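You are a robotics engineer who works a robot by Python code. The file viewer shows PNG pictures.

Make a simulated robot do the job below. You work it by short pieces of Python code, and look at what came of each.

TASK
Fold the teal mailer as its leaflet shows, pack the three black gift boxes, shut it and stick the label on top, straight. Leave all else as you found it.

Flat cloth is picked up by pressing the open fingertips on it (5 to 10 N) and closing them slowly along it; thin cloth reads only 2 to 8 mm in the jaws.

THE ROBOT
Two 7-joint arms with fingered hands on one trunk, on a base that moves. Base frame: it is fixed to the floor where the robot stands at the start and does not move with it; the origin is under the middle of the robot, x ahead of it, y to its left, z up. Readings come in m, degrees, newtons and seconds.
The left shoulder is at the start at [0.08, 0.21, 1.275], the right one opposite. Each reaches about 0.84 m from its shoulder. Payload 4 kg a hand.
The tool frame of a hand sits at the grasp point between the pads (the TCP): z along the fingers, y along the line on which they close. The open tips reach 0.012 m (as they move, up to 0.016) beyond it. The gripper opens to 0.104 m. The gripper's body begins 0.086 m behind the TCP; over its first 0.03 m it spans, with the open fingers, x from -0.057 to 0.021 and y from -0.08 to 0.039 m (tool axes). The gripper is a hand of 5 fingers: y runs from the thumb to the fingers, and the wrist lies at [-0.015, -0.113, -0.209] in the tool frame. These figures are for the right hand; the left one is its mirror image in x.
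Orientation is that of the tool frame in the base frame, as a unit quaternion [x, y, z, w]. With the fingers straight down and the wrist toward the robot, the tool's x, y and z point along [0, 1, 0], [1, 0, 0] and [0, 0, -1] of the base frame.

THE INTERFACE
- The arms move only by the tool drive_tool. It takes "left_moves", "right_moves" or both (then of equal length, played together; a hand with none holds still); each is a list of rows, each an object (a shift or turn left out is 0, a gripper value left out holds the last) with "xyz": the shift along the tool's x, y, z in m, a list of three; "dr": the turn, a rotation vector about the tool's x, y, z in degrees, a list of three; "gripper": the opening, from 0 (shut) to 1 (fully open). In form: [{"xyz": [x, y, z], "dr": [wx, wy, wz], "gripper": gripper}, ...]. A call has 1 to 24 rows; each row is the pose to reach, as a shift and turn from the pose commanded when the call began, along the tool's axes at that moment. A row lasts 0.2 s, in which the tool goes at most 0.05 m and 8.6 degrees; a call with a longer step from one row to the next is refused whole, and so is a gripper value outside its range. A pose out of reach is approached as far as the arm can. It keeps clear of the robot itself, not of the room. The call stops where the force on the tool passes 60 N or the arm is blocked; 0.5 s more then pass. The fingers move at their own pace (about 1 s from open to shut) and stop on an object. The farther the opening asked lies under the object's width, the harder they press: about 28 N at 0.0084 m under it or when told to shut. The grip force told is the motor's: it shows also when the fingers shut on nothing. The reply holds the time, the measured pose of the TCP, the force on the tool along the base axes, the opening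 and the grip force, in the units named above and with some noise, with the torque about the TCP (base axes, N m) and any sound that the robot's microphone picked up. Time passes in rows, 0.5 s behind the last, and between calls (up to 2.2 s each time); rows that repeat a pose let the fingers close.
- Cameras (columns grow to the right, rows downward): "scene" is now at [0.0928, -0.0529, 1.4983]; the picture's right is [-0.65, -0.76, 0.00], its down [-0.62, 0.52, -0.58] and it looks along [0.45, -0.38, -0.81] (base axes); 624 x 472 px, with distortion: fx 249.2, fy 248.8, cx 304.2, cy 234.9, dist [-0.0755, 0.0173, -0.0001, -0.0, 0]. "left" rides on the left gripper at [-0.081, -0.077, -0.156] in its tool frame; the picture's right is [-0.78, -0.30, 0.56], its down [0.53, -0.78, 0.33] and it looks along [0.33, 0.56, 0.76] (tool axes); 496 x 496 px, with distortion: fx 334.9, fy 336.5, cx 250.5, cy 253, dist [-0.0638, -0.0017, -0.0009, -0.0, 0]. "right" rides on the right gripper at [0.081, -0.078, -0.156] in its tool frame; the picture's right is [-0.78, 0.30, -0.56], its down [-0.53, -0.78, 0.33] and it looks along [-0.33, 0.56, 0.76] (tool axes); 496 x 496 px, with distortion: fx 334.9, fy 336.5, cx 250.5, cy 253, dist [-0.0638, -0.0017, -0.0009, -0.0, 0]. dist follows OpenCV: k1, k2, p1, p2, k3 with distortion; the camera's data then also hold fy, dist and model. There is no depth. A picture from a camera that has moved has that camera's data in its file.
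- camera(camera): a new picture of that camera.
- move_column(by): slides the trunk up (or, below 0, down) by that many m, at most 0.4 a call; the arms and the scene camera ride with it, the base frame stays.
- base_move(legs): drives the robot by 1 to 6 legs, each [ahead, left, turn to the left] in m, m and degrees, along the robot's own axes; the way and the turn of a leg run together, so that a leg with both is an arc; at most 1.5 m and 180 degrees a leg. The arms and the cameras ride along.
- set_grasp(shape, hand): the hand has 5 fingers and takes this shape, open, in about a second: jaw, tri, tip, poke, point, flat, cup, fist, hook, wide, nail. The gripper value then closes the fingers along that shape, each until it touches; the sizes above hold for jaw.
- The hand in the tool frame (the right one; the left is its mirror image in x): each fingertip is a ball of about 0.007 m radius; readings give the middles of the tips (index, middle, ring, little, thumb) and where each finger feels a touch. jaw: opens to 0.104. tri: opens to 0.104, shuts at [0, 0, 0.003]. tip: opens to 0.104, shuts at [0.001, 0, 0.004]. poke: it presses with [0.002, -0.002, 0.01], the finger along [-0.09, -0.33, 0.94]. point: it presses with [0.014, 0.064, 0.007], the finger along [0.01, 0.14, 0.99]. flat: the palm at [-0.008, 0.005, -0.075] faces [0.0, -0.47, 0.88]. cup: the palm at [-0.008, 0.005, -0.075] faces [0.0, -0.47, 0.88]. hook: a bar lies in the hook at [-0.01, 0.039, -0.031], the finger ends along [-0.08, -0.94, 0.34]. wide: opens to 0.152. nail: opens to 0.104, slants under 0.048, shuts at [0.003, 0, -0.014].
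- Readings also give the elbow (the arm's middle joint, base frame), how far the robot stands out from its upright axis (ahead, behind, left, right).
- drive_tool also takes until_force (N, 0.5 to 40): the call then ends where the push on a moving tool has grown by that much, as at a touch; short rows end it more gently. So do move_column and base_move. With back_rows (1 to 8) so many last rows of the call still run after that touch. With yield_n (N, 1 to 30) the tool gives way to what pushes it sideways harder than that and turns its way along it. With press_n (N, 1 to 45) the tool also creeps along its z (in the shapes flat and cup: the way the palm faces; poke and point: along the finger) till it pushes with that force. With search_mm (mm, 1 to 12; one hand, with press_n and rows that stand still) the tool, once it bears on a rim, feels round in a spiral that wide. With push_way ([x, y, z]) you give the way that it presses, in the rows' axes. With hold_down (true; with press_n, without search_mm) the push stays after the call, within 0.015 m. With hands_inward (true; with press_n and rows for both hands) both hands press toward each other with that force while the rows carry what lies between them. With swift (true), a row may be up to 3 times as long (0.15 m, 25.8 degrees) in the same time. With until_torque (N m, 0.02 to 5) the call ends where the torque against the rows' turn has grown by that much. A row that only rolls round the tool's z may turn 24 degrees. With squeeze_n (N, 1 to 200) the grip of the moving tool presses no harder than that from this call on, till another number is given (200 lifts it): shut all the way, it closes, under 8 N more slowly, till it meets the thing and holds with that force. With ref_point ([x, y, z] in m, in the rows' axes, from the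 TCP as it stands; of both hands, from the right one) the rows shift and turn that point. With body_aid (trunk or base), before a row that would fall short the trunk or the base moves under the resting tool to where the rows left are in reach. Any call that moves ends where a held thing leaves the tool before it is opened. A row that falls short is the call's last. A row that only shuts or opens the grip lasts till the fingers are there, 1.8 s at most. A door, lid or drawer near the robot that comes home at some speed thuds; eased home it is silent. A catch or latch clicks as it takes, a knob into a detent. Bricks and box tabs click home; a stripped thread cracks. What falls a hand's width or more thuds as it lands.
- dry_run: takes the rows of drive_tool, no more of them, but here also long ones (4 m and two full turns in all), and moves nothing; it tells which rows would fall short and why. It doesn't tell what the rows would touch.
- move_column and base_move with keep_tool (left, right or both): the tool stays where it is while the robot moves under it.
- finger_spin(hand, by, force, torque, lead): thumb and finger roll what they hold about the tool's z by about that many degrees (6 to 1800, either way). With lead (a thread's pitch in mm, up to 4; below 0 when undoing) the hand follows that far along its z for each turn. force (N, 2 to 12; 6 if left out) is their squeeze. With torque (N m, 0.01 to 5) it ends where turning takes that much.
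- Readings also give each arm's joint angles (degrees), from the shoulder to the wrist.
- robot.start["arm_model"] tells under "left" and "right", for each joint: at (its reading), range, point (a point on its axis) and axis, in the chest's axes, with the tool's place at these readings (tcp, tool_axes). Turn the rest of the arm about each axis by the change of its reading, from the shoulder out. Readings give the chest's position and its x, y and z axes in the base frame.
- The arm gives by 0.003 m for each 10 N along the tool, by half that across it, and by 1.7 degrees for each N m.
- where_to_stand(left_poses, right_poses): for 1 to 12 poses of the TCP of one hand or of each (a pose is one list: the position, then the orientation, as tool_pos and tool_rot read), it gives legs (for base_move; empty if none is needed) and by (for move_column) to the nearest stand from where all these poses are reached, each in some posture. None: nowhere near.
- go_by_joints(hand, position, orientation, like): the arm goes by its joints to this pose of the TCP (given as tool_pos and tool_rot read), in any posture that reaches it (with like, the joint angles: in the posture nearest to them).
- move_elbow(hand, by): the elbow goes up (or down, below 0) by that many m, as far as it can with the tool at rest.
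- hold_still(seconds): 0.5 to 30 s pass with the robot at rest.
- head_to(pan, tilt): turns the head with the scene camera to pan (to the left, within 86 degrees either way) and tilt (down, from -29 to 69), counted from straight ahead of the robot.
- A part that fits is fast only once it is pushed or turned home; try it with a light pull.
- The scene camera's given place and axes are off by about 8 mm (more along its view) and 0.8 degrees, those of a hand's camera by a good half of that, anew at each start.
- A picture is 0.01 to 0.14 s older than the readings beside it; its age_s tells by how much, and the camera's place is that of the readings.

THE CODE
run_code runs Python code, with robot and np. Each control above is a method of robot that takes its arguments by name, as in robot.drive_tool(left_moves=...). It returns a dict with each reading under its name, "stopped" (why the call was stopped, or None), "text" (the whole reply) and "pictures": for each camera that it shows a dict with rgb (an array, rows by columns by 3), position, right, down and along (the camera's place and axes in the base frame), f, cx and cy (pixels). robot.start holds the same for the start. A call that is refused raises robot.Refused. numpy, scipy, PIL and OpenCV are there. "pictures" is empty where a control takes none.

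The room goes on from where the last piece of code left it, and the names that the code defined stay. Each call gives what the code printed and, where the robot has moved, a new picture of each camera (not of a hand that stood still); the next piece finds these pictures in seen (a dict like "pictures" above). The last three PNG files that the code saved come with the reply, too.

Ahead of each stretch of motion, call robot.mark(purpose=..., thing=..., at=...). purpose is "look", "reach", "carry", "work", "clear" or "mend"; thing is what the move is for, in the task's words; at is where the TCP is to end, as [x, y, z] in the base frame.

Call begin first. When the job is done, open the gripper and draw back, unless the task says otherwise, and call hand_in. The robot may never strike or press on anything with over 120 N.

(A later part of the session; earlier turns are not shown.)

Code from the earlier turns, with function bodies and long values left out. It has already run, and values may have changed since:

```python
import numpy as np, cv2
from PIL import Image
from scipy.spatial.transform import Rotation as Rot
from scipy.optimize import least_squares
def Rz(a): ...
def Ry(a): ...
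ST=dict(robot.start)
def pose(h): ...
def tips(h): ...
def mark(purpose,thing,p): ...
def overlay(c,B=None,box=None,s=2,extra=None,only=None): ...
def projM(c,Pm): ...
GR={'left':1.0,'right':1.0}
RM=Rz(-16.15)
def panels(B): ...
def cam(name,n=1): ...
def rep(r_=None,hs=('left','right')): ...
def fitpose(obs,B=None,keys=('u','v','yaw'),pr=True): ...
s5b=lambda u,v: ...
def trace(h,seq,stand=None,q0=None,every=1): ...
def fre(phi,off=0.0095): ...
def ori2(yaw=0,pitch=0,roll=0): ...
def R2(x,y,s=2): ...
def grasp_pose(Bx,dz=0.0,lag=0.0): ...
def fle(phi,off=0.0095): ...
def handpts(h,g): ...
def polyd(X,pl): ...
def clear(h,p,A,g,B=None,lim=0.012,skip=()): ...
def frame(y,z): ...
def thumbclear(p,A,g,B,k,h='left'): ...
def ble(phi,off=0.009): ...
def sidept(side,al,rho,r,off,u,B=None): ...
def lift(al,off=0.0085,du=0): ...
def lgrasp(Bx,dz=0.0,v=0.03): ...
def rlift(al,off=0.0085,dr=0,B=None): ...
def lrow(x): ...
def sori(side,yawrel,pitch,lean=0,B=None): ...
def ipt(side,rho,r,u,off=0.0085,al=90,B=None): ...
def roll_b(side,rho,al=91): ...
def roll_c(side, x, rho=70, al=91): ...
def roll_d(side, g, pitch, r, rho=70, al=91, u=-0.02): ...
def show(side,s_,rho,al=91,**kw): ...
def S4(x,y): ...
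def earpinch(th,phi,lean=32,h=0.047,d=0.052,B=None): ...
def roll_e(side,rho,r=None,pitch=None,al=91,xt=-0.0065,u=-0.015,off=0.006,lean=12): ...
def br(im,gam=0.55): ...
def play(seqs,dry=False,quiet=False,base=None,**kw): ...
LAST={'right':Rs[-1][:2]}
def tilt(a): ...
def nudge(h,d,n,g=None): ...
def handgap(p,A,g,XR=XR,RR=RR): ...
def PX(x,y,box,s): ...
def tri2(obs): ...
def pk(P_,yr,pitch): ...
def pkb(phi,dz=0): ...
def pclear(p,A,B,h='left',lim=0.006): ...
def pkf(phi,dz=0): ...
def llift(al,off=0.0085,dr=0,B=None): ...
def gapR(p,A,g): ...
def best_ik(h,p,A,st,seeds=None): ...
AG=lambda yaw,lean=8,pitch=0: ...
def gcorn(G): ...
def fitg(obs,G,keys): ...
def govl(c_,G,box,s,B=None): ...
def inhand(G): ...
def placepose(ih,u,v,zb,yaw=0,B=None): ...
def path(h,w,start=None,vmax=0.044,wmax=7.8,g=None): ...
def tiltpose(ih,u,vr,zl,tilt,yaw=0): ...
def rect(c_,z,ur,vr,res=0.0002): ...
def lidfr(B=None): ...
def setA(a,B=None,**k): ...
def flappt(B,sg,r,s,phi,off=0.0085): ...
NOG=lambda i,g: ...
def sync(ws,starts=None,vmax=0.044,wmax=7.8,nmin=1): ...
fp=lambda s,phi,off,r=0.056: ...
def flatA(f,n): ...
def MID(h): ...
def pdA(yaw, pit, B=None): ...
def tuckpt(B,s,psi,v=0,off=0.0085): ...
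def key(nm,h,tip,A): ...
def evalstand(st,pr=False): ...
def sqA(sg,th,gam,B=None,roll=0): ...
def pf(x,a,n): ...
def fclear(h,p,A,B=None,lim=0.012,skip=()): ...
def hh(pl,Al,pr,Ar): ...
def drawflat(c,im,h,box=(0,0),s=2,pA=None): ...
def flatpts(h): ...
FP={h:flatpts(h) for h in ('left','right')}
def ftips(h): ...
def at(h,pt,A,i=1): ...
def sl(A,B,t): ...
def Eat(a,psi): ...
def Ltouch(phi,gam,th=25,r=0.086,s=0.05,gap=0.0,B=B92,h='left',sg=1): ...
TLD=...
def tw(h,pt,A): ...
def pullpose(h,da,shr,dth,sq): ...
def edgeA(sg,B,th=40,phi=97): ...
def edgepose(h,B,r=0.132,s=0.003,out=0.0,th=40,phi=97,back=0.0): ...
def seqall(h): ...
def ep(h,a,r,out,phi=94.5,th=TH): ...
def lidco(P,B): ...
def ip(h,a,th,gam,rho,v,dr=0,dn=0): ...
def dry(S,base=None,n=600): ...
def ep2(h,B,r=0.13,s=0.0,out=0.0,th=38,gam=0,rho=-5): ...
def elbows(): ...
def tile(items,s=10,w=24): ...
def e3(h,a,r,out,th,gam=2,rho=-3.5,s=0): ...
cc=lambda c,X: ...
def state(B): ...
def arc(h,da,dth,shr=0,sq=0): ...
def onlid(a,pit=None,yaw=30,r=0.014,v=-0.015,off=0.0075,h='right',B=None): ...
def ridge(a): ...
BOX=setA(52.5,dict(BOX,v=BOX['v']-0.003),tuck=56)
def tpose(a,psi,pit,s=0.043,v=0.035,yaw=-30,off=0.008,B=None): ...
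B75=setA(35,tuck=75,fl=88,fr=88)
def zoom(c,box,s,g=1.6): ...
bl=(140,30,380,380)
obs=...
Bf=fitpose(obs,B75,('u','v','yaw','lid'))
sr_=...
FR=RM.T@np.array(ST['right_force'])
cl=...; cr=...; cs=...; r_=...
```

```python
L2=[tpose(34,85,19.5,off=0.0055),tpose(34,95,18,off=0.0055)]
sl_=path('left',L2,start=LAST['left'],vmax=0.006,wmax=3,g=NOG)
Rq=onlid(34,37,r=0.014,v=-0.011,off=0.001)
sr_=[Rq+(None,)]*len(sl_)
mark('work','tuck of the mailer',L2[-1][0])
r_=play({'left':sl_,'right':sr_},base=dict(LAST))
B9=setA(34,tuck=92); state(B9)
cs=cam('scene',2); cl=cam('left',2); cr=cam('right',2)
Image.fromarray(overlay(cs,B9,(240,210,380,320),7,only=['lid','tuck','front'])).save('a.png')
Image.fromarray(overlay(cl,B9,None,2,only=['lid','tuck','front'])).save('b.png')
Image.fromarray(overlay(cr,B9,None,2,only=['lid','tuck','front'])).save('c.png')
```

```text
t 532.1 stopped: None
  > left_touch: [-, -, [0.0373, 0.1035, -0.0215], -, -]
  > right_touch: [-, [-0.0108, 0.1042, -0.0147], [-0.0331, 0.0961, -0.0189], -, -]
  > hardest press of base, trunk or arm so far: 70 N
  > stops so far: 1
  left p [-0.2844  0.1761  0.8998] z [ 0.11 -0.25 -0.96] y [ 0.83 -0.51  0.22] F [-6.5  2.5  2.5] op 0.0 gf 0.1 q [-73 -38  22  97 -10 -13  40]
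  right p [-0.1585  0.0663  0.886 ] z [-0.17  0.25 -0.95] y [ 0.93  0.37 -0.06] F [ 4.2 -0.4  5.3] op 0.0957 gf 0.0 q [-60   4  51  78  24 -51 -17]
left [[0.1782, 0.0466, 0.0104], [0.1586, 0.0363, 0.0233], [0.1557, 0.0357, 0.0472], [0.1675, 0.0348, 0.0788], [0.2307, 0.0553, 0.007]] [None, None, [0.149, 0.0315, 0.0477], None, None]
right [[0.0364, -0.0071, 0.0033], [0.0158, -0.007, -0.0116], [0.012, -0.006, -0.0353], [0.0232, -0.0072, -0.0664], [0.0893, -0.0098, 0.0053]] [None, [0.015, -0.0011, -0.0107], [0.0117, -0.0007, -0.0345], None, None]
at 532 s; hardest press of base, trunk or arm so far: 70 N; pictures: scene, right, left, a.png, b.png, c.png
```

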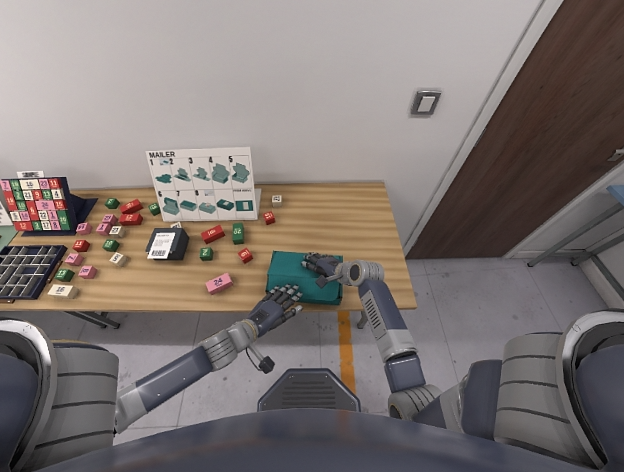

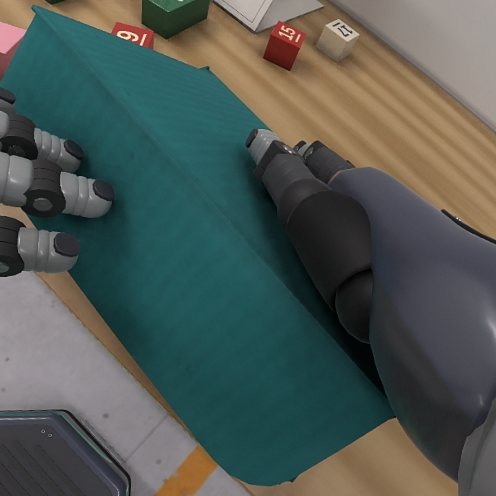

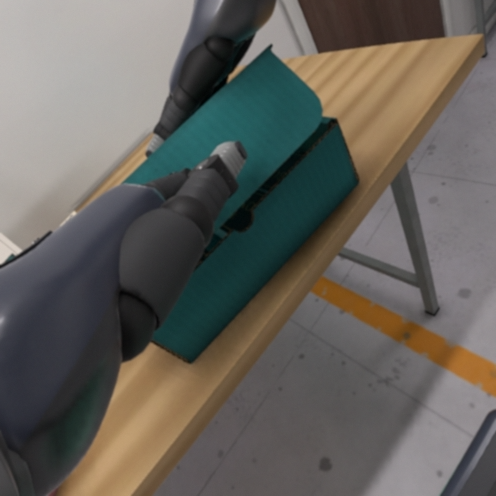

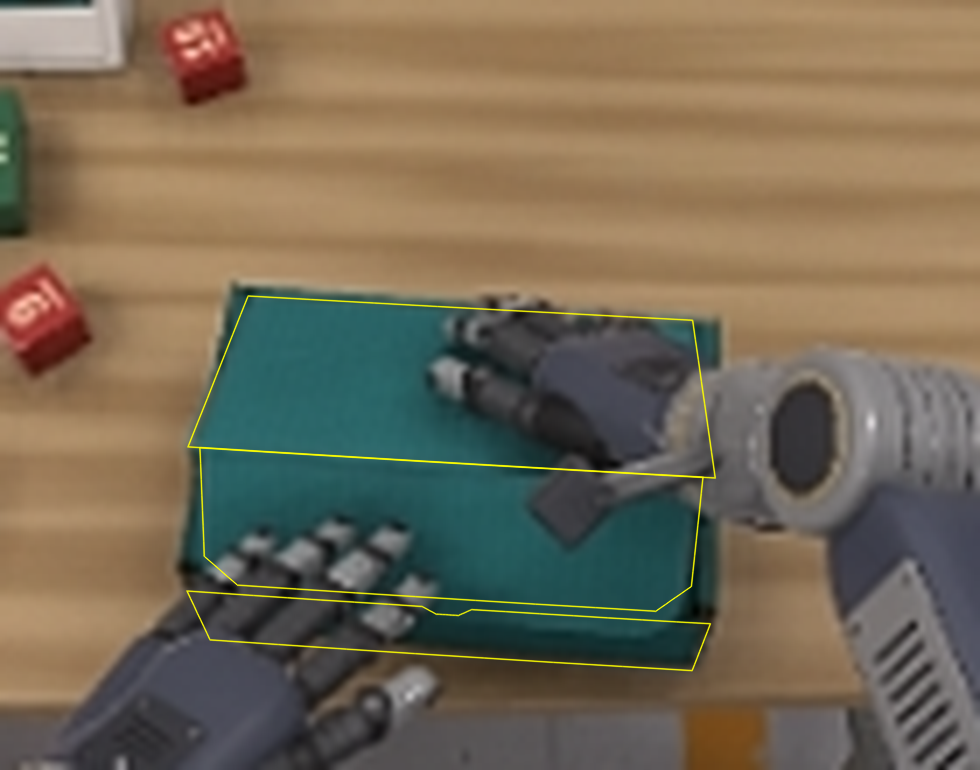

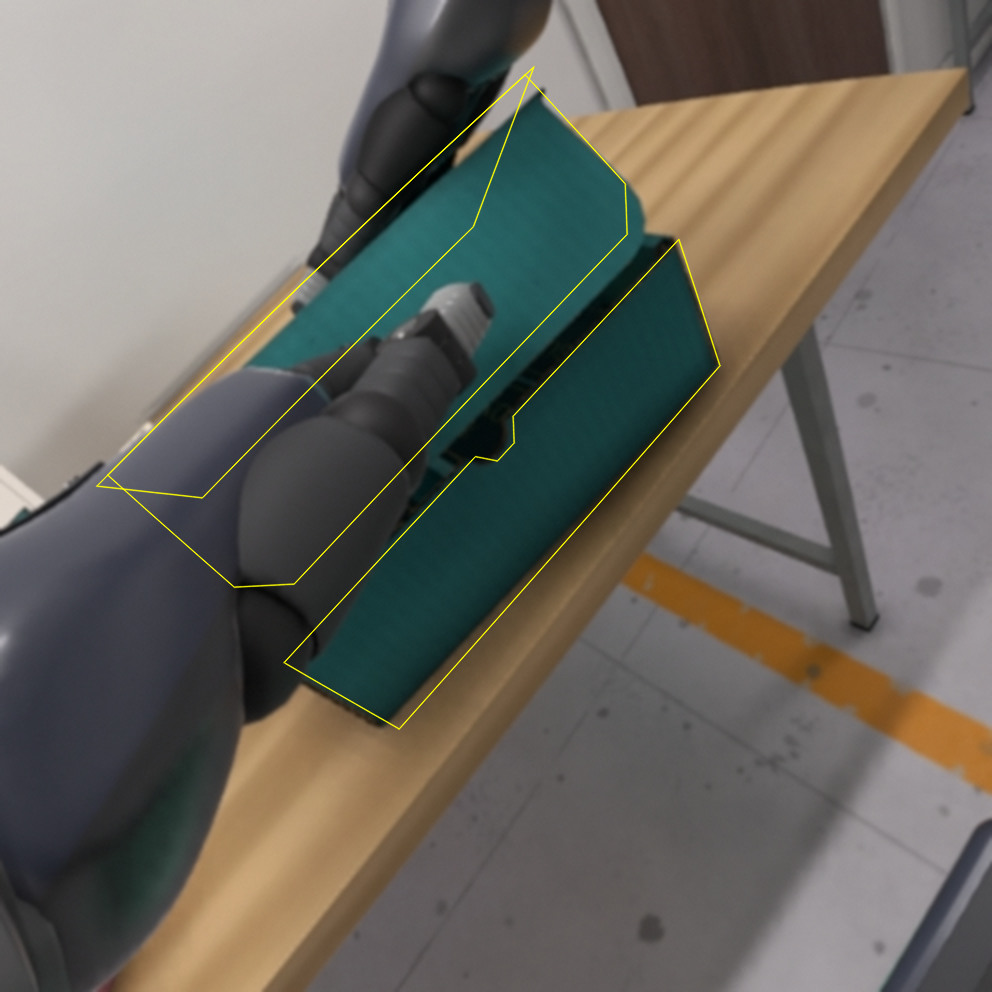

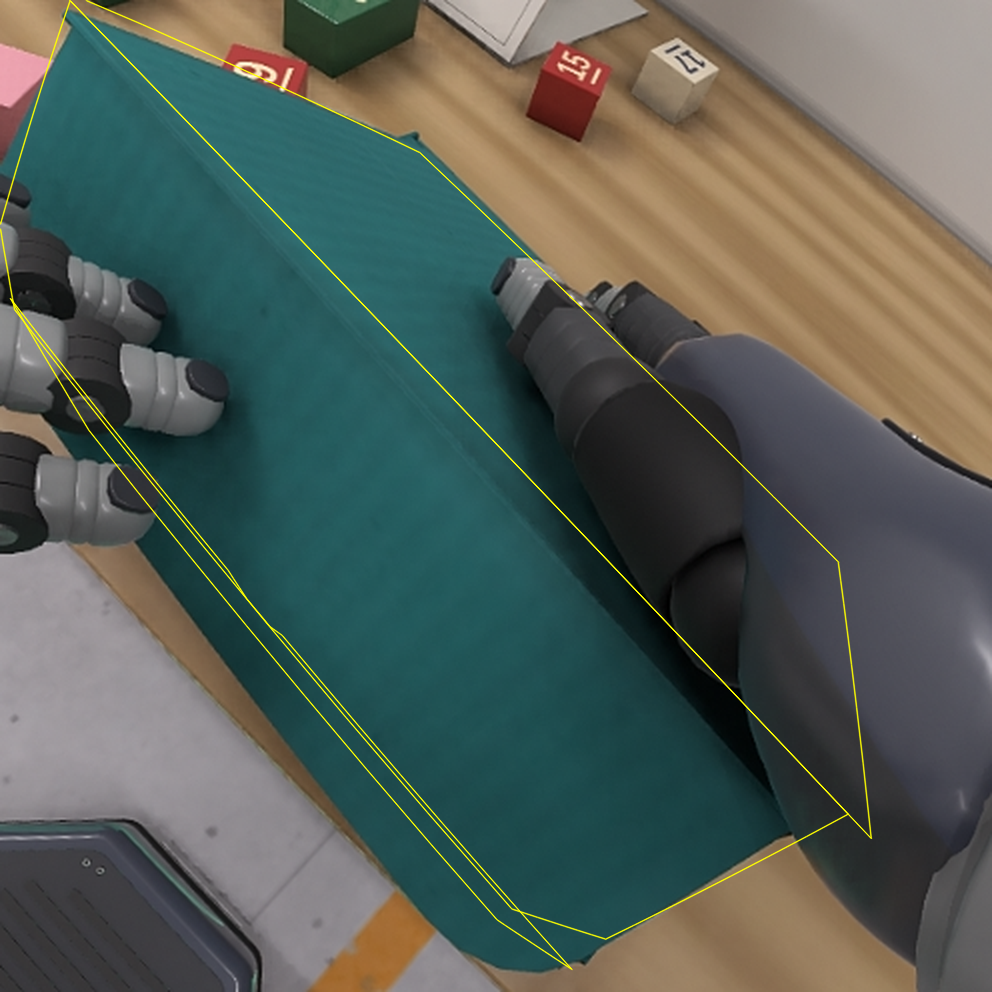

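```python
zoom(cl,(140,30,380,380),3.5).save('a.png')
zoom(cs,(240,230,380,320),8).save('b.png')
zoom(cr,(0,0,496,496),2.2).save('c.png')
```

```text
at 532 s; hardest press of base, trunk or arm so far: 70 N; pictures: a.png, b.png, c.png
```

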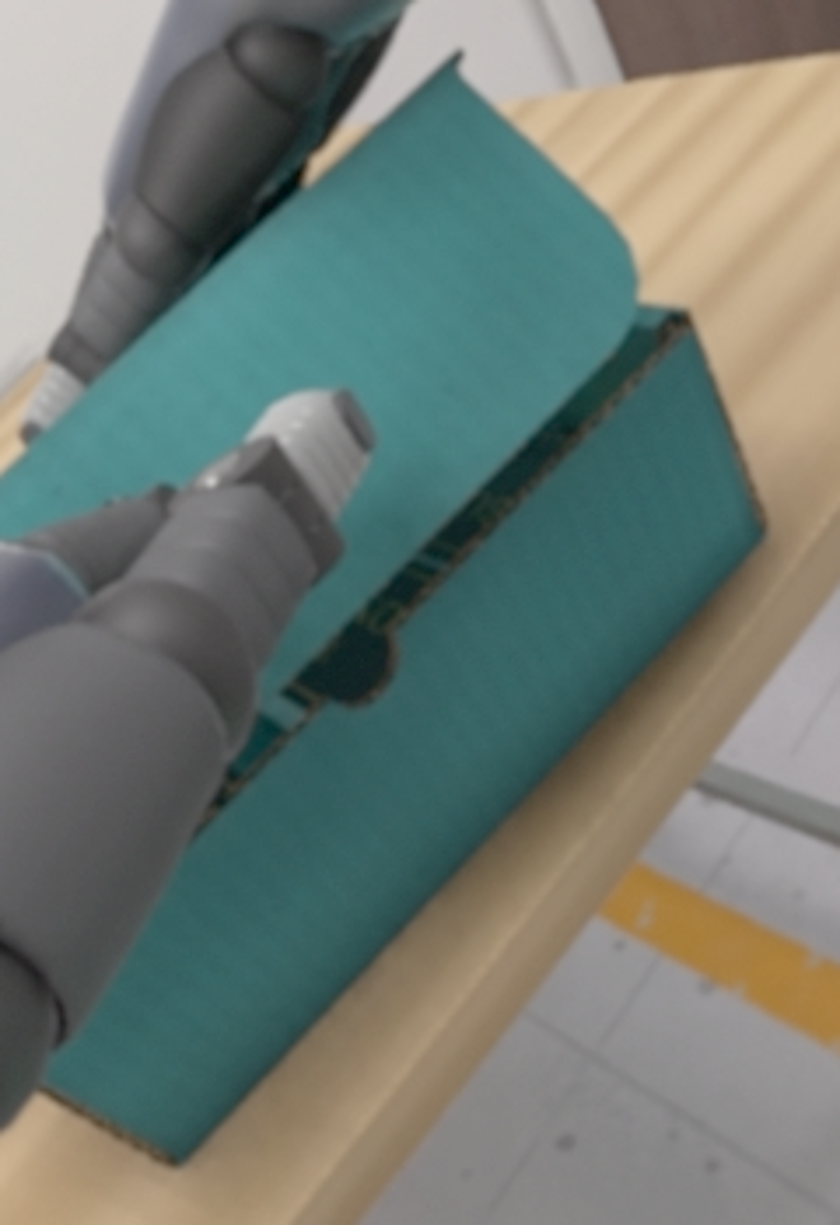

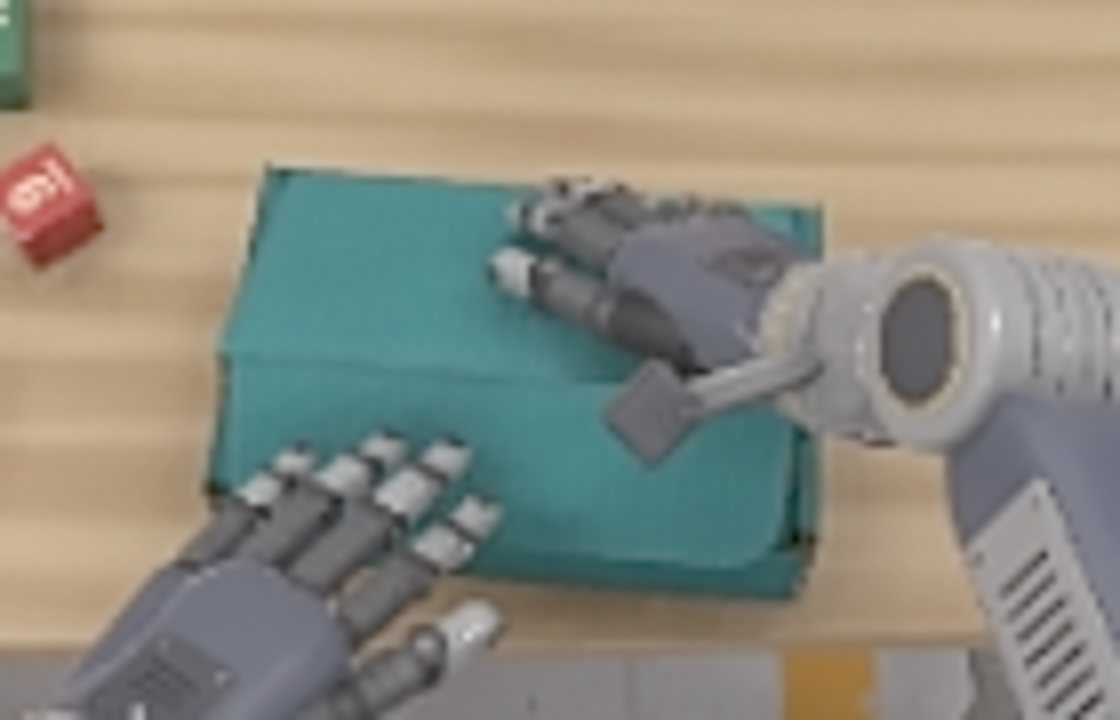

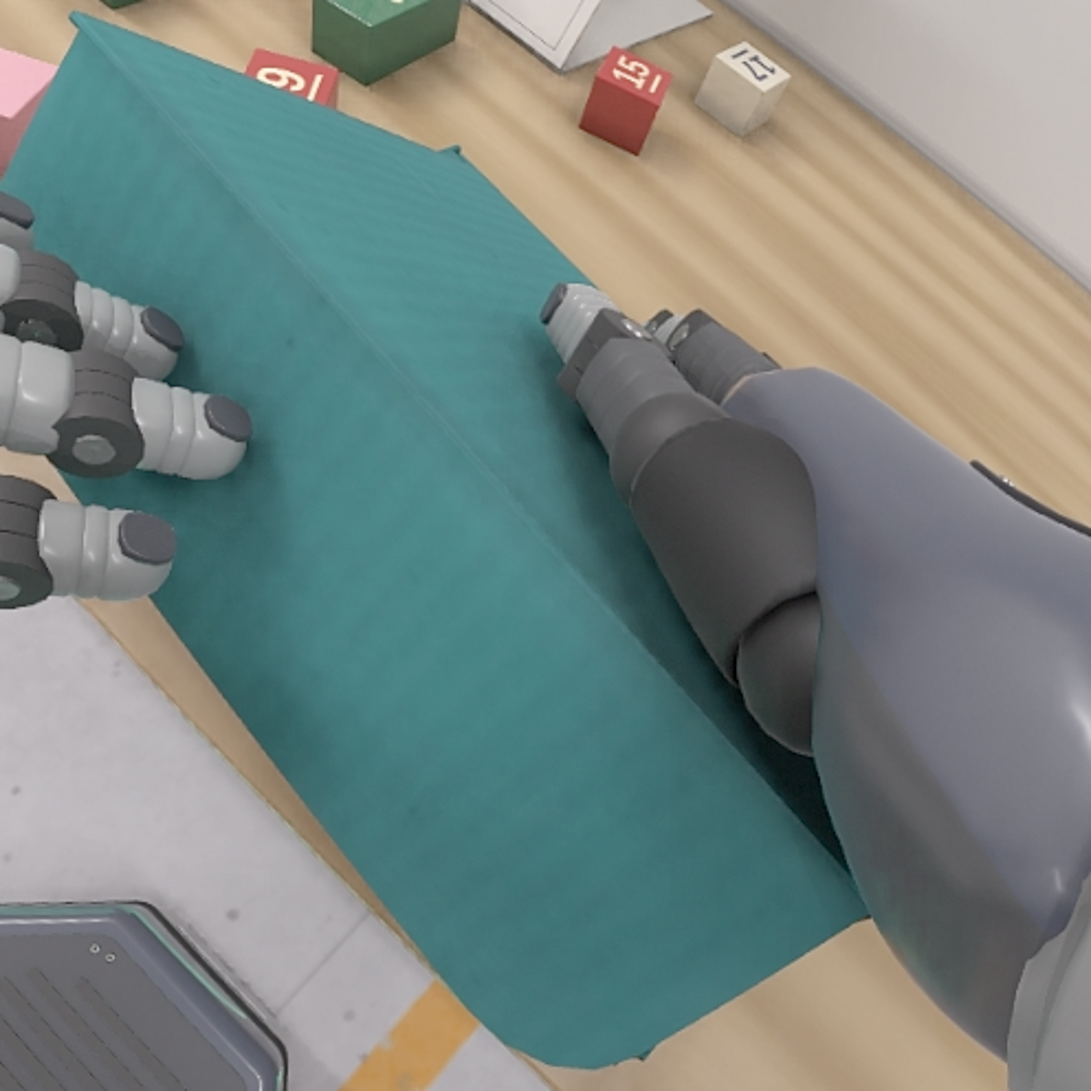

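```python
obs=[(cl,PX(765,532,bl,3.5),'front',0),(cl,PX(181,1163,bl,3.5),'front',1),(cl,PX(692,320,bl,3.5),'front',7),(cl,PX(462,50,bl,3.5),'lid',3),
     (cs,PX(267,163,(240,230),8),'ol',2),(cs,PX(822,208,(240,230),8),'orr',2),(cs,PX(797,598,(240,230),8),'front',0),(cs,PX(218,351,(240,230),8),'lid',2),
     (cr,PX(459,147,(0,0),2.2),'back',2),(cr,PX(71,13,(0,0),2.2),'lid',2)]
Bf=fitpose(obs,B9,('u','v','yaw','lid'))
print('a',180-Bf['back']-Bf['lid'])
def linedist(c,P0,P1,uv):
    X=projM(c,P0+np.linspace(-0.1,1.1,200)[:,None]*(P1-P0)); d=np.linalg.norm(X-uv,axis=1); i=min(max(d.argmin(),1),198); t=X[i+1]-X[i-1]; t/=np.linalg.norm(t); e=uv-X[i]; return t[0]*e[1]-t[1]*e[0]
def fittuck(B,eo):
    def f(x):
        T=panels(dict(B,tuck=x[0]))['tuck']; return [linedist(c,T[3],T[4],uv) for c,uv in eo]
    s_=least_squares(f,[B['tuck']],diff_step=1e-3); print('tuck',s_.x,np.round(s_.fun,1)); return dict(B,tuck=s_.x[0])
eo=[(cl,PX(560,407,bl,3.5)),(cl,PX(300,668,bl,3.5)),(cr,PX(200,665,(0,0),2.2)),(cr,PX(440,965,(0,0),2.2)),(cs,PX(650,560,(240,230),8))]
Bf=fittuck(Bf,eo); state(Bf)
T=panels(Bf)['tuck']; Fw=panels(Bf)['front']; print(np.round(T[4],4),np.round(Fw[7],4),np.round(T[3],4),np.round(Fw[2],4))
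Image.fromarray(overlay(cl,Bf,bl,3,only=['lid','tuck','front'])).save('a.png')
Image.fromarray(overlay(cr,Bf,None,2,only=['lid','tuck','front'])).save('c.png')
print(robot.hold_still(seconds=0.5)['text'][:0]) if False else None
```

```text
{'u': np.float64(-0.1173), 'v': np.float64(0.1081), 'yaw': np.float64(-5.6463), 'lid': np.float64(59.849)} res [-0.7  2.7  2.9  0.7 -0.9  0.4 -0.2 -1.2 -0.5  0.3 -0.8 -0.2 -1.7  0.9
 -0.9  0.5  0.9  2.3  0.1  0.5]
a 30.9045484827939
tuck [79.225] [ 1.8  0.6  0.8 -0.5 -0.3]
left [[0.1832, 0.0385, 0.0069], [0.1633, 0.0294, 0.0203], [0.1609, 0.0293, 0.0442], [0.1732, 0.0282, 0.0757], [0.236, 0.0444, 0.0025]] [None, None, [0.1539, 0.0255, 0.0449], None, None]
right [[0.0386, -0.0075, 0.0031], [0.0177, -0.0064, -0.0114], [0.0135, -0.0055, -0.035], [0.024, -0.0077, -0.0663], [0.0913, -0.013, 0.0042]] [None, [0.0173, -0.0005, -0.0105], [0.0136, -0.0002, -0.0343], None, None]
[-0.2251  0.0255  0.905 ] [-0.2093 -0.003   0.8807] [-0.2068  0.2102  0.905 ] [-0.1857  0.235   0.8807]
at 532 s; hardest press of base, trunk or arm so far: 70 N; pictures: a.png, c.png
```

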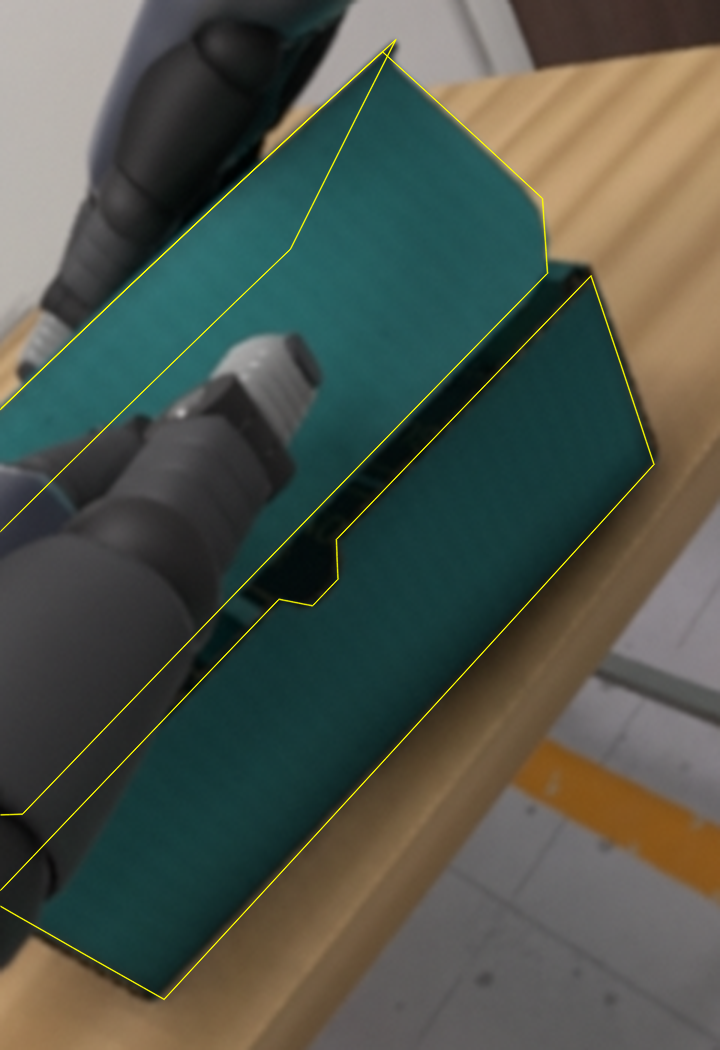

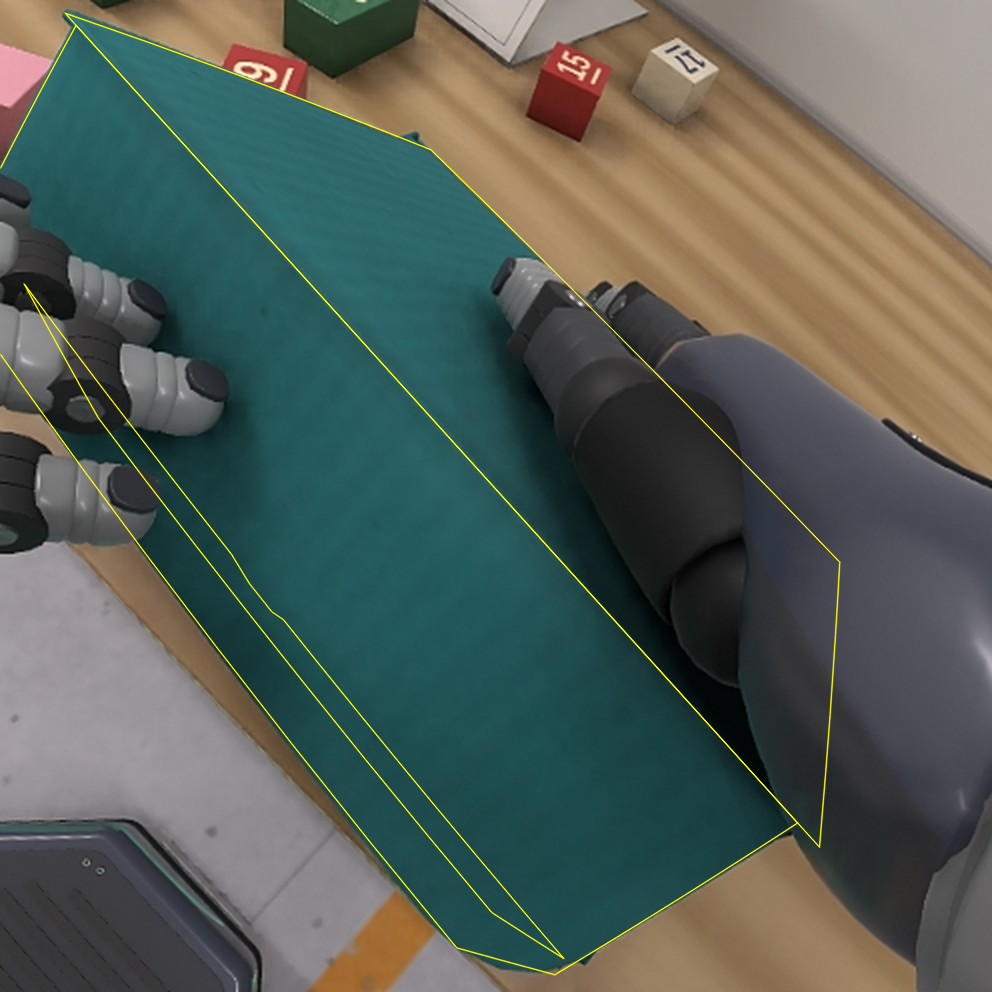

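```python
BOX.update(Bf)
def ballpt(B,s,psi,v,off=0.0075): return tuckpt(B,s,psi,v,off)
P0=ballpt(setA(30.9),0.0268,79.2,0.0442); print(P0,tips('left')[2])
pL,AL=LAST['left']; Tl=np.array(ST['left_fingertips'][2]); Tc=pL+AL@Tl; print('cmd tip',Tc,Tc-tips('left')[2])
def Lrow(a,psi,s,v,dp):
    A=Rz(BOX['yaw'])@Ry(dp)@Rz(-BOX['yaw'])@AL
    return (Tc+ballpt(setA(a),s,psi,v)-P0-A@Tl,A,None)
sl_=[Lrow(30.9+0.6*t,79.2+23.8*t,0.0268-0.002*t,0.0442-0.002*t,-7*t) for t in np.linspace(0,1,7)[1:]]
print([np.round(s_[0]+s_[1]@Tl-Tc,4) for s_ in sl_]); print(fclear('left',sl_[-1][0],sl_[-1][1],setA(31.5,tuck=103),0.02))
trace('left',sl_,every=3)
pR,AR=LAST['right']; sr_=[(pR+[0,0,-0.0015],AR,None)]*len(sl_)
play({'left':sl_,'right':sr_},dry=True,base=dict(LAST))
```

```text
[-0.1878  0.1595  0.9431] [-0.1883  0.1595  0.9383]
cmd tip [-0.1861  0.1586  0.9331] [ 0.0022 -0.0009 -0.0053]
[array([ 0.0014, -0.0005, -0.0011]), array([ 0.0028, -0.0009, -0.002 ]), array([ 0.0043, -0.0014, -0.0029]), array([ 0.0058, -0.0019, -0.0036]), array([ 0.0074, -0.0024, -0.0042]), array([ 0.009 , -0.0029, -0.0048])]
{'tuck': ('ring_t', -5)}
0 [-72 -37  22  95 -11 -12  40] 0.0 0.0 elb [-0.57  0.5   1.19] wr [-0.39  0.3   1.07]
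3 [-66 -34  20  92 -15  -7  38] 0.0 0.0 elb [-0.59  0.48  1.18] wr [-0.39  0.29  1.05]
5 [-61 -32  18  89 -18  -4  37] 0.0 0.0 elb [-0.6   0.47  1.18] wr [-0.4   0.29  1.04]
DRY 6 every row is in reach
at 532 s; hardest press of base, trunk or arm so far: 70 N; pictures: scene
```

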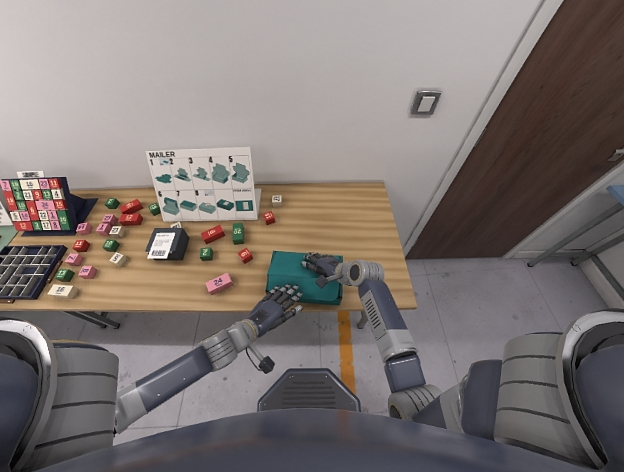

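```python
P0=ballpt(setA(30.9),0.0307,79.2,0.0442)
sl_=[Lrow(30.9+0.8*t,79.2+24.8*t,0.0307-0.002*t,0.0442-0.002*t,-7*t) for t in np.linspace(0,1,7)[1:]]
print(np.round(sl_[-1][0]+sl_[-1][1]@Tl-Tc,4))
mark('work','tuck of the mailer',sl_[-1][0])
r_=play({'left':sl_,'right':sr_},base=dict(LAST))
B9=setA(31.5,tuck=102); state(B9)
cs=cam('scene',2); cl=cam('left',2); cr=cam('right',2)
zoom(cl,(140,30,380,380),3.5).save('a.png')
zoom(cs,(240,230,380,320),8).save('b.png')
zoom(cr,(0,0,496,496),2.2).save('c.png')
```

```text
[ 0.011  -0.0031 -0.0053]
t 534.0 stopped: None
  > left_touch: [-, [0.0138, 0.1132, -0.0182], [0.036, 0.1058, -0.0229], -, -]
  > right_touch: [[0.012, 0.095, -0.0189], [-0.0109, 0.1047, -0.0162], [-0.033, 0.0968, -0.0199], -, -]
  > hardest press of base, trunk or arm so far: 70 N
  > stops so far: 1
  left p [-0.2679  0.1737  0.8822] z [ 0.23 -0.26 -0.94] y [ 0.8  -0.5   0.34] F [-6.1  3.7  3.1] op 0.0 gf 0.0 q [-59 -33  18  90 -18  -2  36]
  right p [-0.1568  0.065   0.8857] z [-0.16  0.26 -0.95] y [ 0.93  0.36 -0.06] F [ 4.5 -2.5  5.7] op 0.0001 gf 0.0 q [-60   4  51  78  24 -51 -17]
left [[0.1702, 0.0412, 0.0055], [0.1524, 0.0292, 0.0192], [0.1495, 0.0263, 0.0434], [0.1612, 0.0305, 0.0756], [0.2208, 0.0551, 0.002]] [None, [0.1453, 0.024, 0.0194], [0.1427, 0.0225, 0.0431], None, None]
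right [[0.0373, -0.0088, 0.0014], [0.0159, -0.0086, -0.0125], [0.0119, -0.0077, -0.0363], [0.0226, -0.0082, -0.068], [0.0896, -0.013, 0.0027]] [[0.0359, -0.0023, 0.0022], [0.0156, -0.003, -0.0124], [0.0118, -0.0023, -0.0359], None, None]
at 534 s; hardest press of base, trunk or arm so far: 70 N; pictures: scene, left, a.png, b.png, c.png
```

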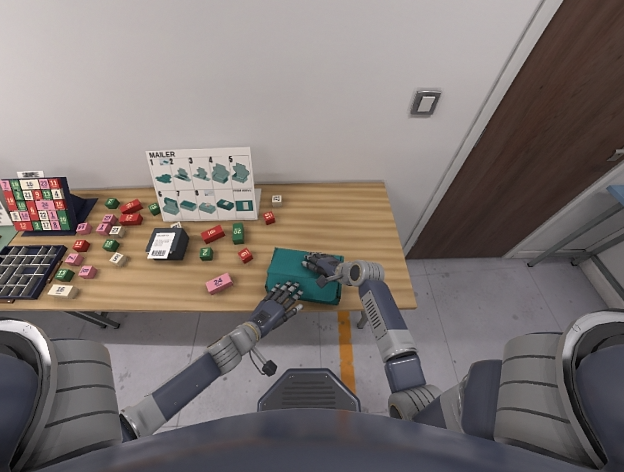

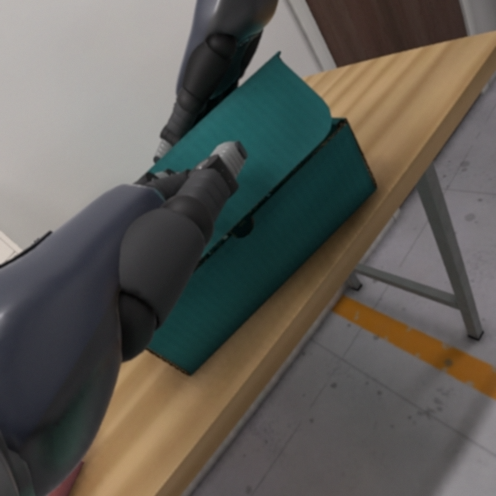

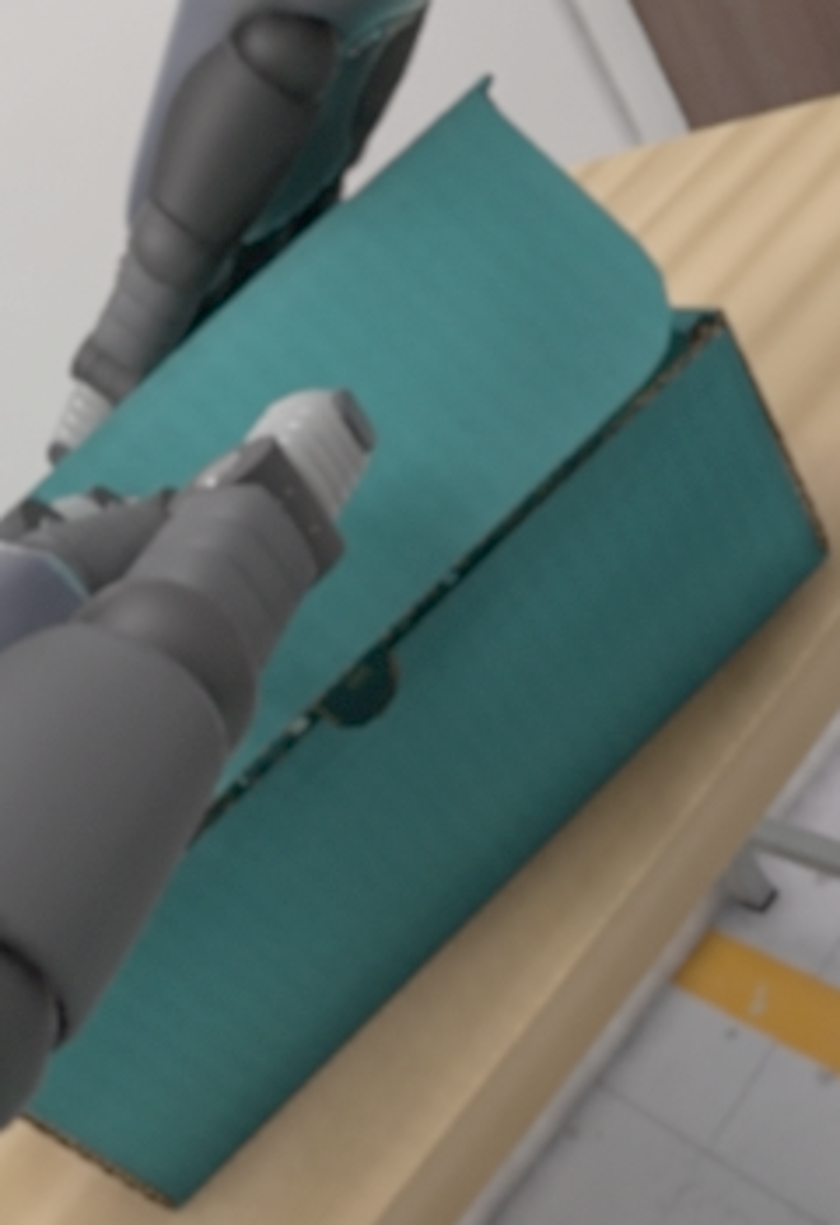

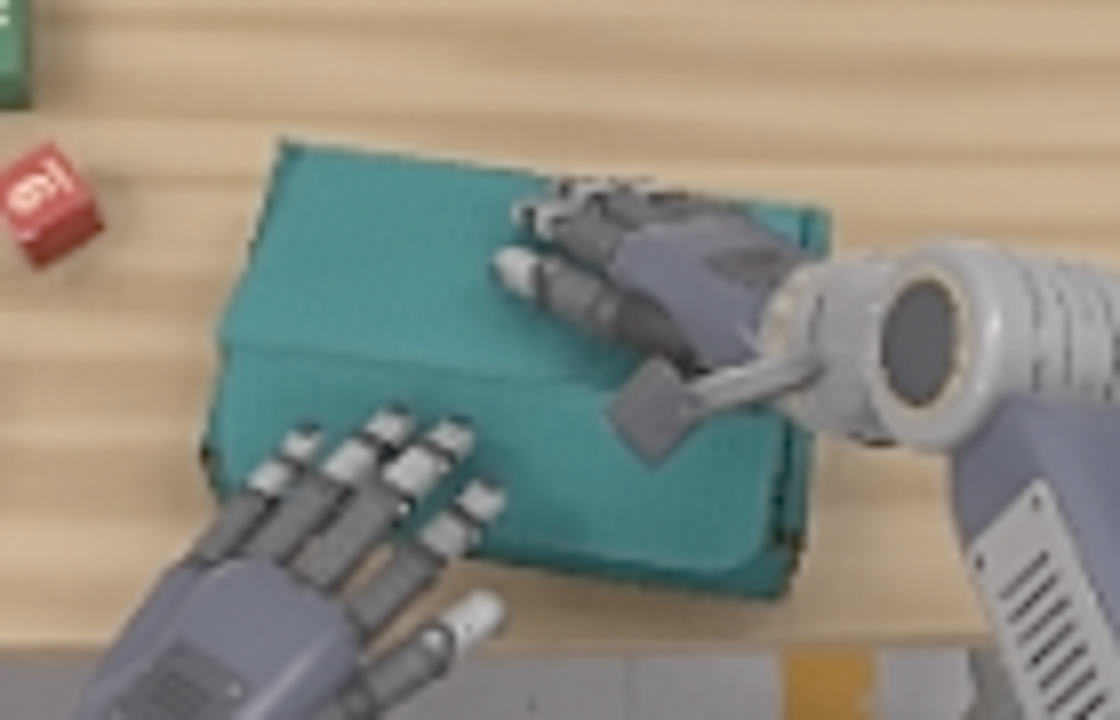

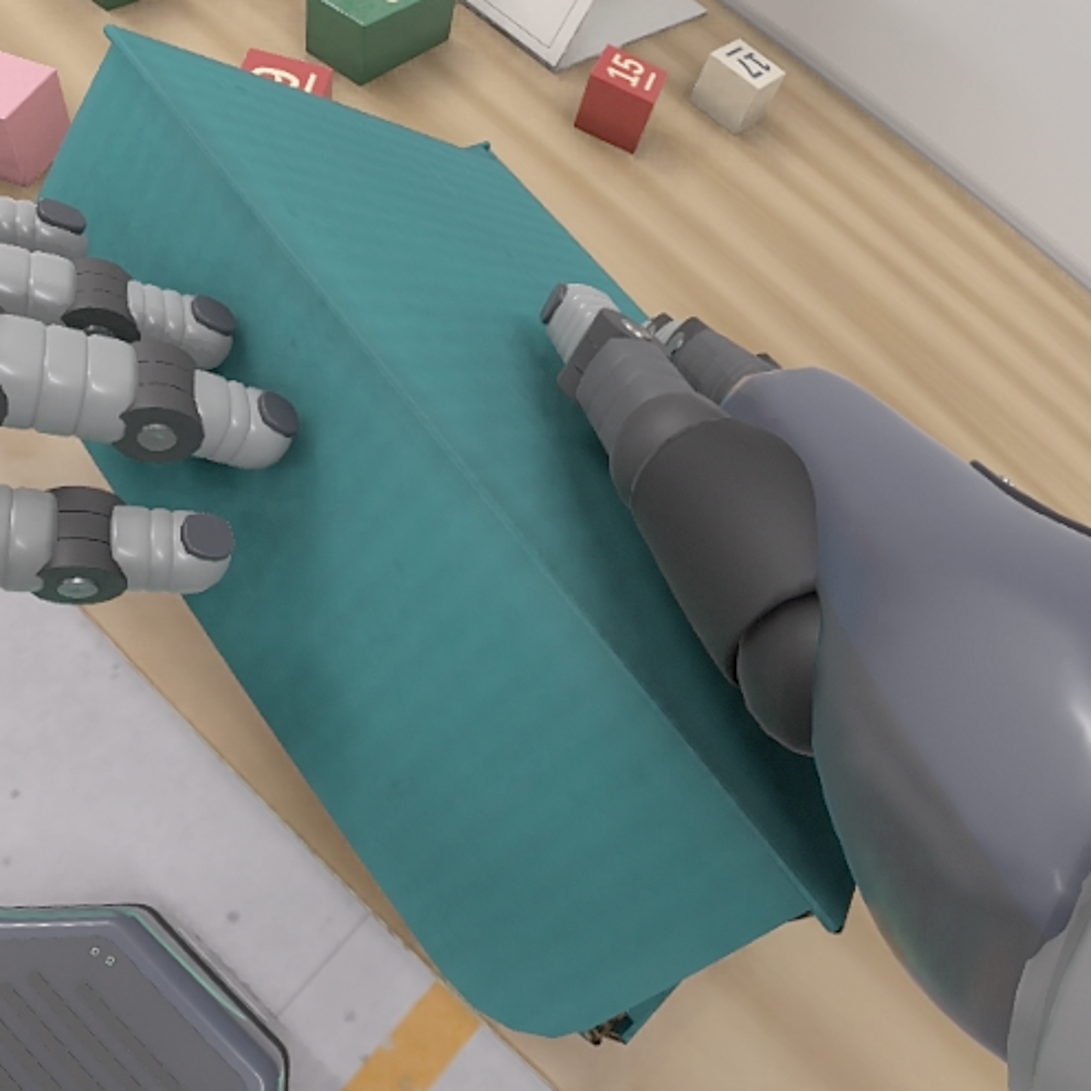

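```python
obs=[(cl,PX(827,550,bl,3.5),'front',0),(cl,PX(179,1205,bl,3.5),'front',1),(cl,PX(724,318,bl,3.5),'front',7),(cl,PX(492,74,bl,3.5),'lid',3),
     (cs,PX(280,138,(240,230),8),'ol',2),(cs,PX(830,213,(240,230),8),'orr',2),(cs,PX(782,599,(240,230),8),'front',0),(cs,PX(218,340,(240,230),8),'lid',2),
     (cr,PX(489,143,(0,0),2.2),'back',2),(cr,PX(107,26,(0,0),2.2),'lid',2),(cr,PX(838,932,(0,0),2.2),'lid',3)]
Bf=fitpose(obs,B9,('u','v','yaw','lid'))
print('a',180-Bf['back']-Bf['lid'])
eo=[(cl,PX(600,428,bl,3.5)),(cl,PX(290,716,bl,3.5)),(cr,PX(226,660,(0,0),2.2)),(cr,PX(440,972,(0,0),2.2)),(cs,PX(650,563,(240,230),8))]
Bf=fittuck(Bf,eo); state(Bf)
print(ST['left_fingertips'],ST['left_ft_torque'],ST['right_ft_torque'])
print(np.round(panels(Bf)['floor'],4))
```

```text
{'u': np.float64(-0.11), 'v': np.float64(0.1058), 'yaw': np.float64(-9.1924), 'lid': np.float64(62.9536)} res [-0.2  4.1  2.4 -0.4  0.1  1.5  1.2 -0.4  0.3  0.  -0.1 -0.6 -0.8  0.6
 -0.5 -0.3  1.1  2.6 -0.8  0.2  0.1 -0.9]
a 27.799908816451534
tuck [79.483] [ 1.3 -0.9 -0.7  0.7 -0.1]
left [[0.1793, 0.0337, 0.001], [0.1616, 0.0234, 0.016], [0.1598, 0.0213, 0.0404], [0.1735, 0.0257, 0.0718], [0.2305, 0.0442, -0.0056]] [None, [0.1542, 0.0186, 0.0168], [0.1528, 0.018, 0.0406], None, None]
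right [[0.0435, -0.0076, 0.0056], [0.0214, -0.0064, -0.0072], [0.0162, -0.006, -0.0307], [0.0251, -0.0081, -0.063], [0.0955, -0.0152, 0.0042]] [[0.0426, -0.0009, 0.0062], [0.0215, -0.0008, -0.0073], [0.0164, -0.0005, -0.0305], None, None]
[[-0.0125, 0.0931, -0.0212], [0.0095, 0.1057, -0.0197], [0.0326, 0.0993, -0.0253], [0.0548, 0.0764, -0.0384], [-0.0407, 0.057, -0.0471]] [-0.38, -0.57, 0.14] [-0.04, -0.55, -0.29]
[[-0.2047 -0.0021  0.8025]
 [-0.0541 -0.0265  0.8025]
 [-0.0152  0.2137  0.8025]
 [-0.1659  0.2381  0.8025]]
at 534 s; hardest press of base, trunk or arm so far: 70 N; pictures: none, as the robot has not moved
```

```python
BOX.update(Bf)
def wrench(h,B=None,sf=0.6,st=0.02):
    B=BOX if B is None else B
    p,A=pose(h); F=RM.T@np.array(ST[h+'_force']); Tq=RM.T@np.array(ST[h+'_ft_torque'])
    C=[p+A@np.array(t) for t in ST[h+'_touch'] if t is not None]
    if not C: print(h,'no touch',np.round(F,1)); return
    c=np.mean(C,0); r=c-p; K=np.array([[0,-r[2],r[1]],[r[2],0,-r[0]],[-r[1],r[0],0]])
    x=np.linalg.lstsq(np.vstack([np.eye(3)/sf,K/st]),np.r_[F/sf,Tq/st],rcond=None)[0]
    H,d,n,vv,hw,L=lidfr(B); f=-x
    print(h,'F on box (box axes)',np.round(Rz(-B['yaw'])@f,2),'raw',np.round(Rz(-B['yaw'])@-F,1),'closing moment lid',round(float((f@n)*((c-H)@d)-(f@d)*((c-H)@n)),3),'tuck',round(float((f@n)*((c-H)@d-L)-(f@d)*((c-H)@n)),3),'res T',np.round(K@x-Tq,2))
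wrench('left'); wrench('right')
```

```text
left F on box (box axes) [ 6.65 -2.06 -3.12] raw [ 6.6 -2.6 -3.1] closing moment lid 0.082 tuck 0.133 res T [-0.05  0.02 -0.02]
right F on box (box axes) [-4.62  1.29 -5.78] raw [-4.8  1.7 -5.7] closing moment lid 0.196 tuck -0.898 res T [ 0.03  0.01 -0.  ]
at 534 s; hardest press of base, trunk or arm so far: 70 N; pictures: none, as the robot has not moved
```

```python
def tp2(a,psi,pit,s=0.062,v=-0.018,yaw=-30,off=0.008,B=None):
    Bx=setA(a,B); A=pdA(yaw,pit,Bx); T=(TLD['left'][1]+TLD['left'][2])/2
    return tuckpt(Bx,s,psi,v,off)-A@T,A
Lw=[tp2(30,64,15,s=0.025,v=0.028,off=0.0085,yaw=-26),tp2(34,46,21,s=0.03,v=0.026,off=0.015,yaw=-26),tp2(34,46,25,s=0.061,v=-0.018,off=0.018,yaw=-26)]
Rw=[onlid(30,35,yaw=34,r=0.019,v=-0.008,off=0.0075),onlid(34,35,yaw=34.5,r=0.015,v=-0.009,off=0.009),onlid(34,35.5,yaw=35,r=0.013,v=-0.010,off=0.0085)]
print(np.round(LAST['left'][0],4),np.round(LAST['right'][0],4))
for l,r,Bx in zip(Lw,Rw,[setA(30,tuck=64),setA(34,tuck=46),setA(34,tuck=46)]):
    print(np.round(l[0],4),np.round(r[0],4),hh(*l,*r),fclear('left',*l,Bx,0.02),fclear('right',*r,Bx,0.008))
Lf=[tp2(34,ps,pt,s=s_,yaw=-26) for ps,pt,s_ in ((60,22,0.060),(75,19,0.058),(90,16,0.056),(104,13,0.054))]+[tp2(24,103,12,s=0.053,yaw=-26)]
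for l,(a,ps) in zip(Lf,((34,60),(34,75),(34,90),(34,104),(24,103))):
    r=onlid(a,a+1.5,yaw=35,r=0.013,v=-0.010); print(a,ps,np.round(l[0],3),hh(*l,*r),fclear('left',*l,setA(a,tuck=ps),0.015))
trace('left',[l+(None,) for l in Lw+Lf]); trace('right',[r+(None,) for r in Rw+[onlid(a,a+1.5,yaw=35,r=0.013,v=-0.010) for a in (24,12,0)]])
print(set(FP['right'][2]))
```

```text
[-0.2665  0.1712  0.8788] [-0.161   0.0664  0.8812]
[-0.2751  0.1766  0.9053] [-0.1536  0.0662  0.8851] (59, 'mid_t', 'th') {'tuck': ('ring_t', -3)} {'lid': ('ring_t', -7)}
[-0.2808  0.1755  0.9398] [-0.1484  0.0637  0.8847] (62, 'mid_t', 'thenar') {'tuck': ('ring_t', 2)} {'back': ('ring_t', 4), 'lid': ('mid_t', -6), 'tuck': ('thenar', 5)}
[-0.3205  0.1373  0.9434] [-0.1471  0.0618  0.8839] (63, 'idx_t', 'cam') {'tuck': ('ring_t', 6)} {'back': ('ring_t', 2), 'lid': ('ring_t', -6), 'tuck': ('thenar', 6)}
34 60 [-0.313  0.136  0.914] (70, 'mid_t', 'thenar') {'tuck': ('ring_t', -4)}
34 75 [-0.303  0.134  0.896] (69, 'mid_t', 'thenar') {'tuck': ('ring_t', -3)}
34 90 [-0.29   0.132  0.881] (65, 'mid_t', 'thenar') {'tuck': ('ring_t', -1)}
34 104 [-0.276  0.13   0.87 ] (60, 'mid_t', 'thenar') {'tuck': ('ring_t', 0)}
24 103 [-0.28   0.131  0.843] (60, 'mid_t', 'thenar') {'front': ('mid_t', -3), 'tuck': ('ring_t', 0)}
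0 [-73 -38  23  98  -9 -13  37] 0.0 0.0 elb [-0.58  0.5   1.19] wr [-0.39  0.3   1.08]
1 [-83 -42  30 107   2 -25  37] 0.0 0.0 elb [-0.54  0.53  1.21] wr [-0.38  0.29  1.12]
2 [-79 -37  21 110  -4 -34  41] 0.0 0.0 elb [-0.55  0.51  1.19] wr [-0.4   0.25  1.13]
3 [-75 -35  18 103 -11 -26  42] 0.0 0.0 elb [-0.56  0.49  1.18] wr [-0.41  0.25  1.1 ]
4 [-71 -33  16  98 -16 -21  43] 0.0 0.0 elb [-0.57  0.48  1.18] wr [-0.41  0.25  1.08]
5 [-66 -30  15  92 -21 -15  43] 0.0 0.0 elb [-0.58  0.47  1.17] wr [-0.4   0.25  1.05]
6 [-61 -27  14  88 -25 -10  43] 0.0 0.0 elb [-0.59  0.45  1.16] wr [-0.4   0.25  1.04]
7 [-51 -24   9  81 -29  -3  41] 0.0 0.0 elb [-0.6   0.42  1.15] wr [-0.4   0.25  1.01]
0 [-60   3  51  77  26 -49 -18] 0.0 0.0 elb [-0.52 -0.09  1.12] wr [-0.23 -0.05  1.08]
1 [-58   5  52  76  27 -50 -21] 0.0 0.0 elb [-0.52 -0.09  1.12] wr [-0.22 -0.05  1.08]
2 [-57   6  53  75  27 -51 -23] 0.0 0.0 elb [-0.51 -0.08  1.12] wr [-0.22 -0.05  1.08]
3 [-61  -1  48  73  33 -34 -25] 0.0 0.0 elb [-0.53 -0.12  1.12] wr [-0.25 -0.05  1.05]
4 [-68  -6  47  67  49 -13 -40] 0.0 0.0 elb [-0.54 -0.14  1.12] wr [-0.28 -0.04  1.01]
5 [-106  -12   67   55   36   13  -18] 0.0 0.0 elb [-0.51 -0.18  1.13] wr [-0.3  -0.04  0.96]
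{np.str_('thenar'), np.str_('ring_t'), np.str_('idx'), np.str_('lit_t'), np.str_('lit'), np.str_('palm'), np.str_('wrist'), np.str_('mid_t'), np.str_('mid'), np.str_('th'), np.str_('idx_t'), np.str_('cam'), np.str_('ring')}
at 534 s; hardest press of base, trunk or arm so far: 70 N; pictures: none, as the robot has not moved
```

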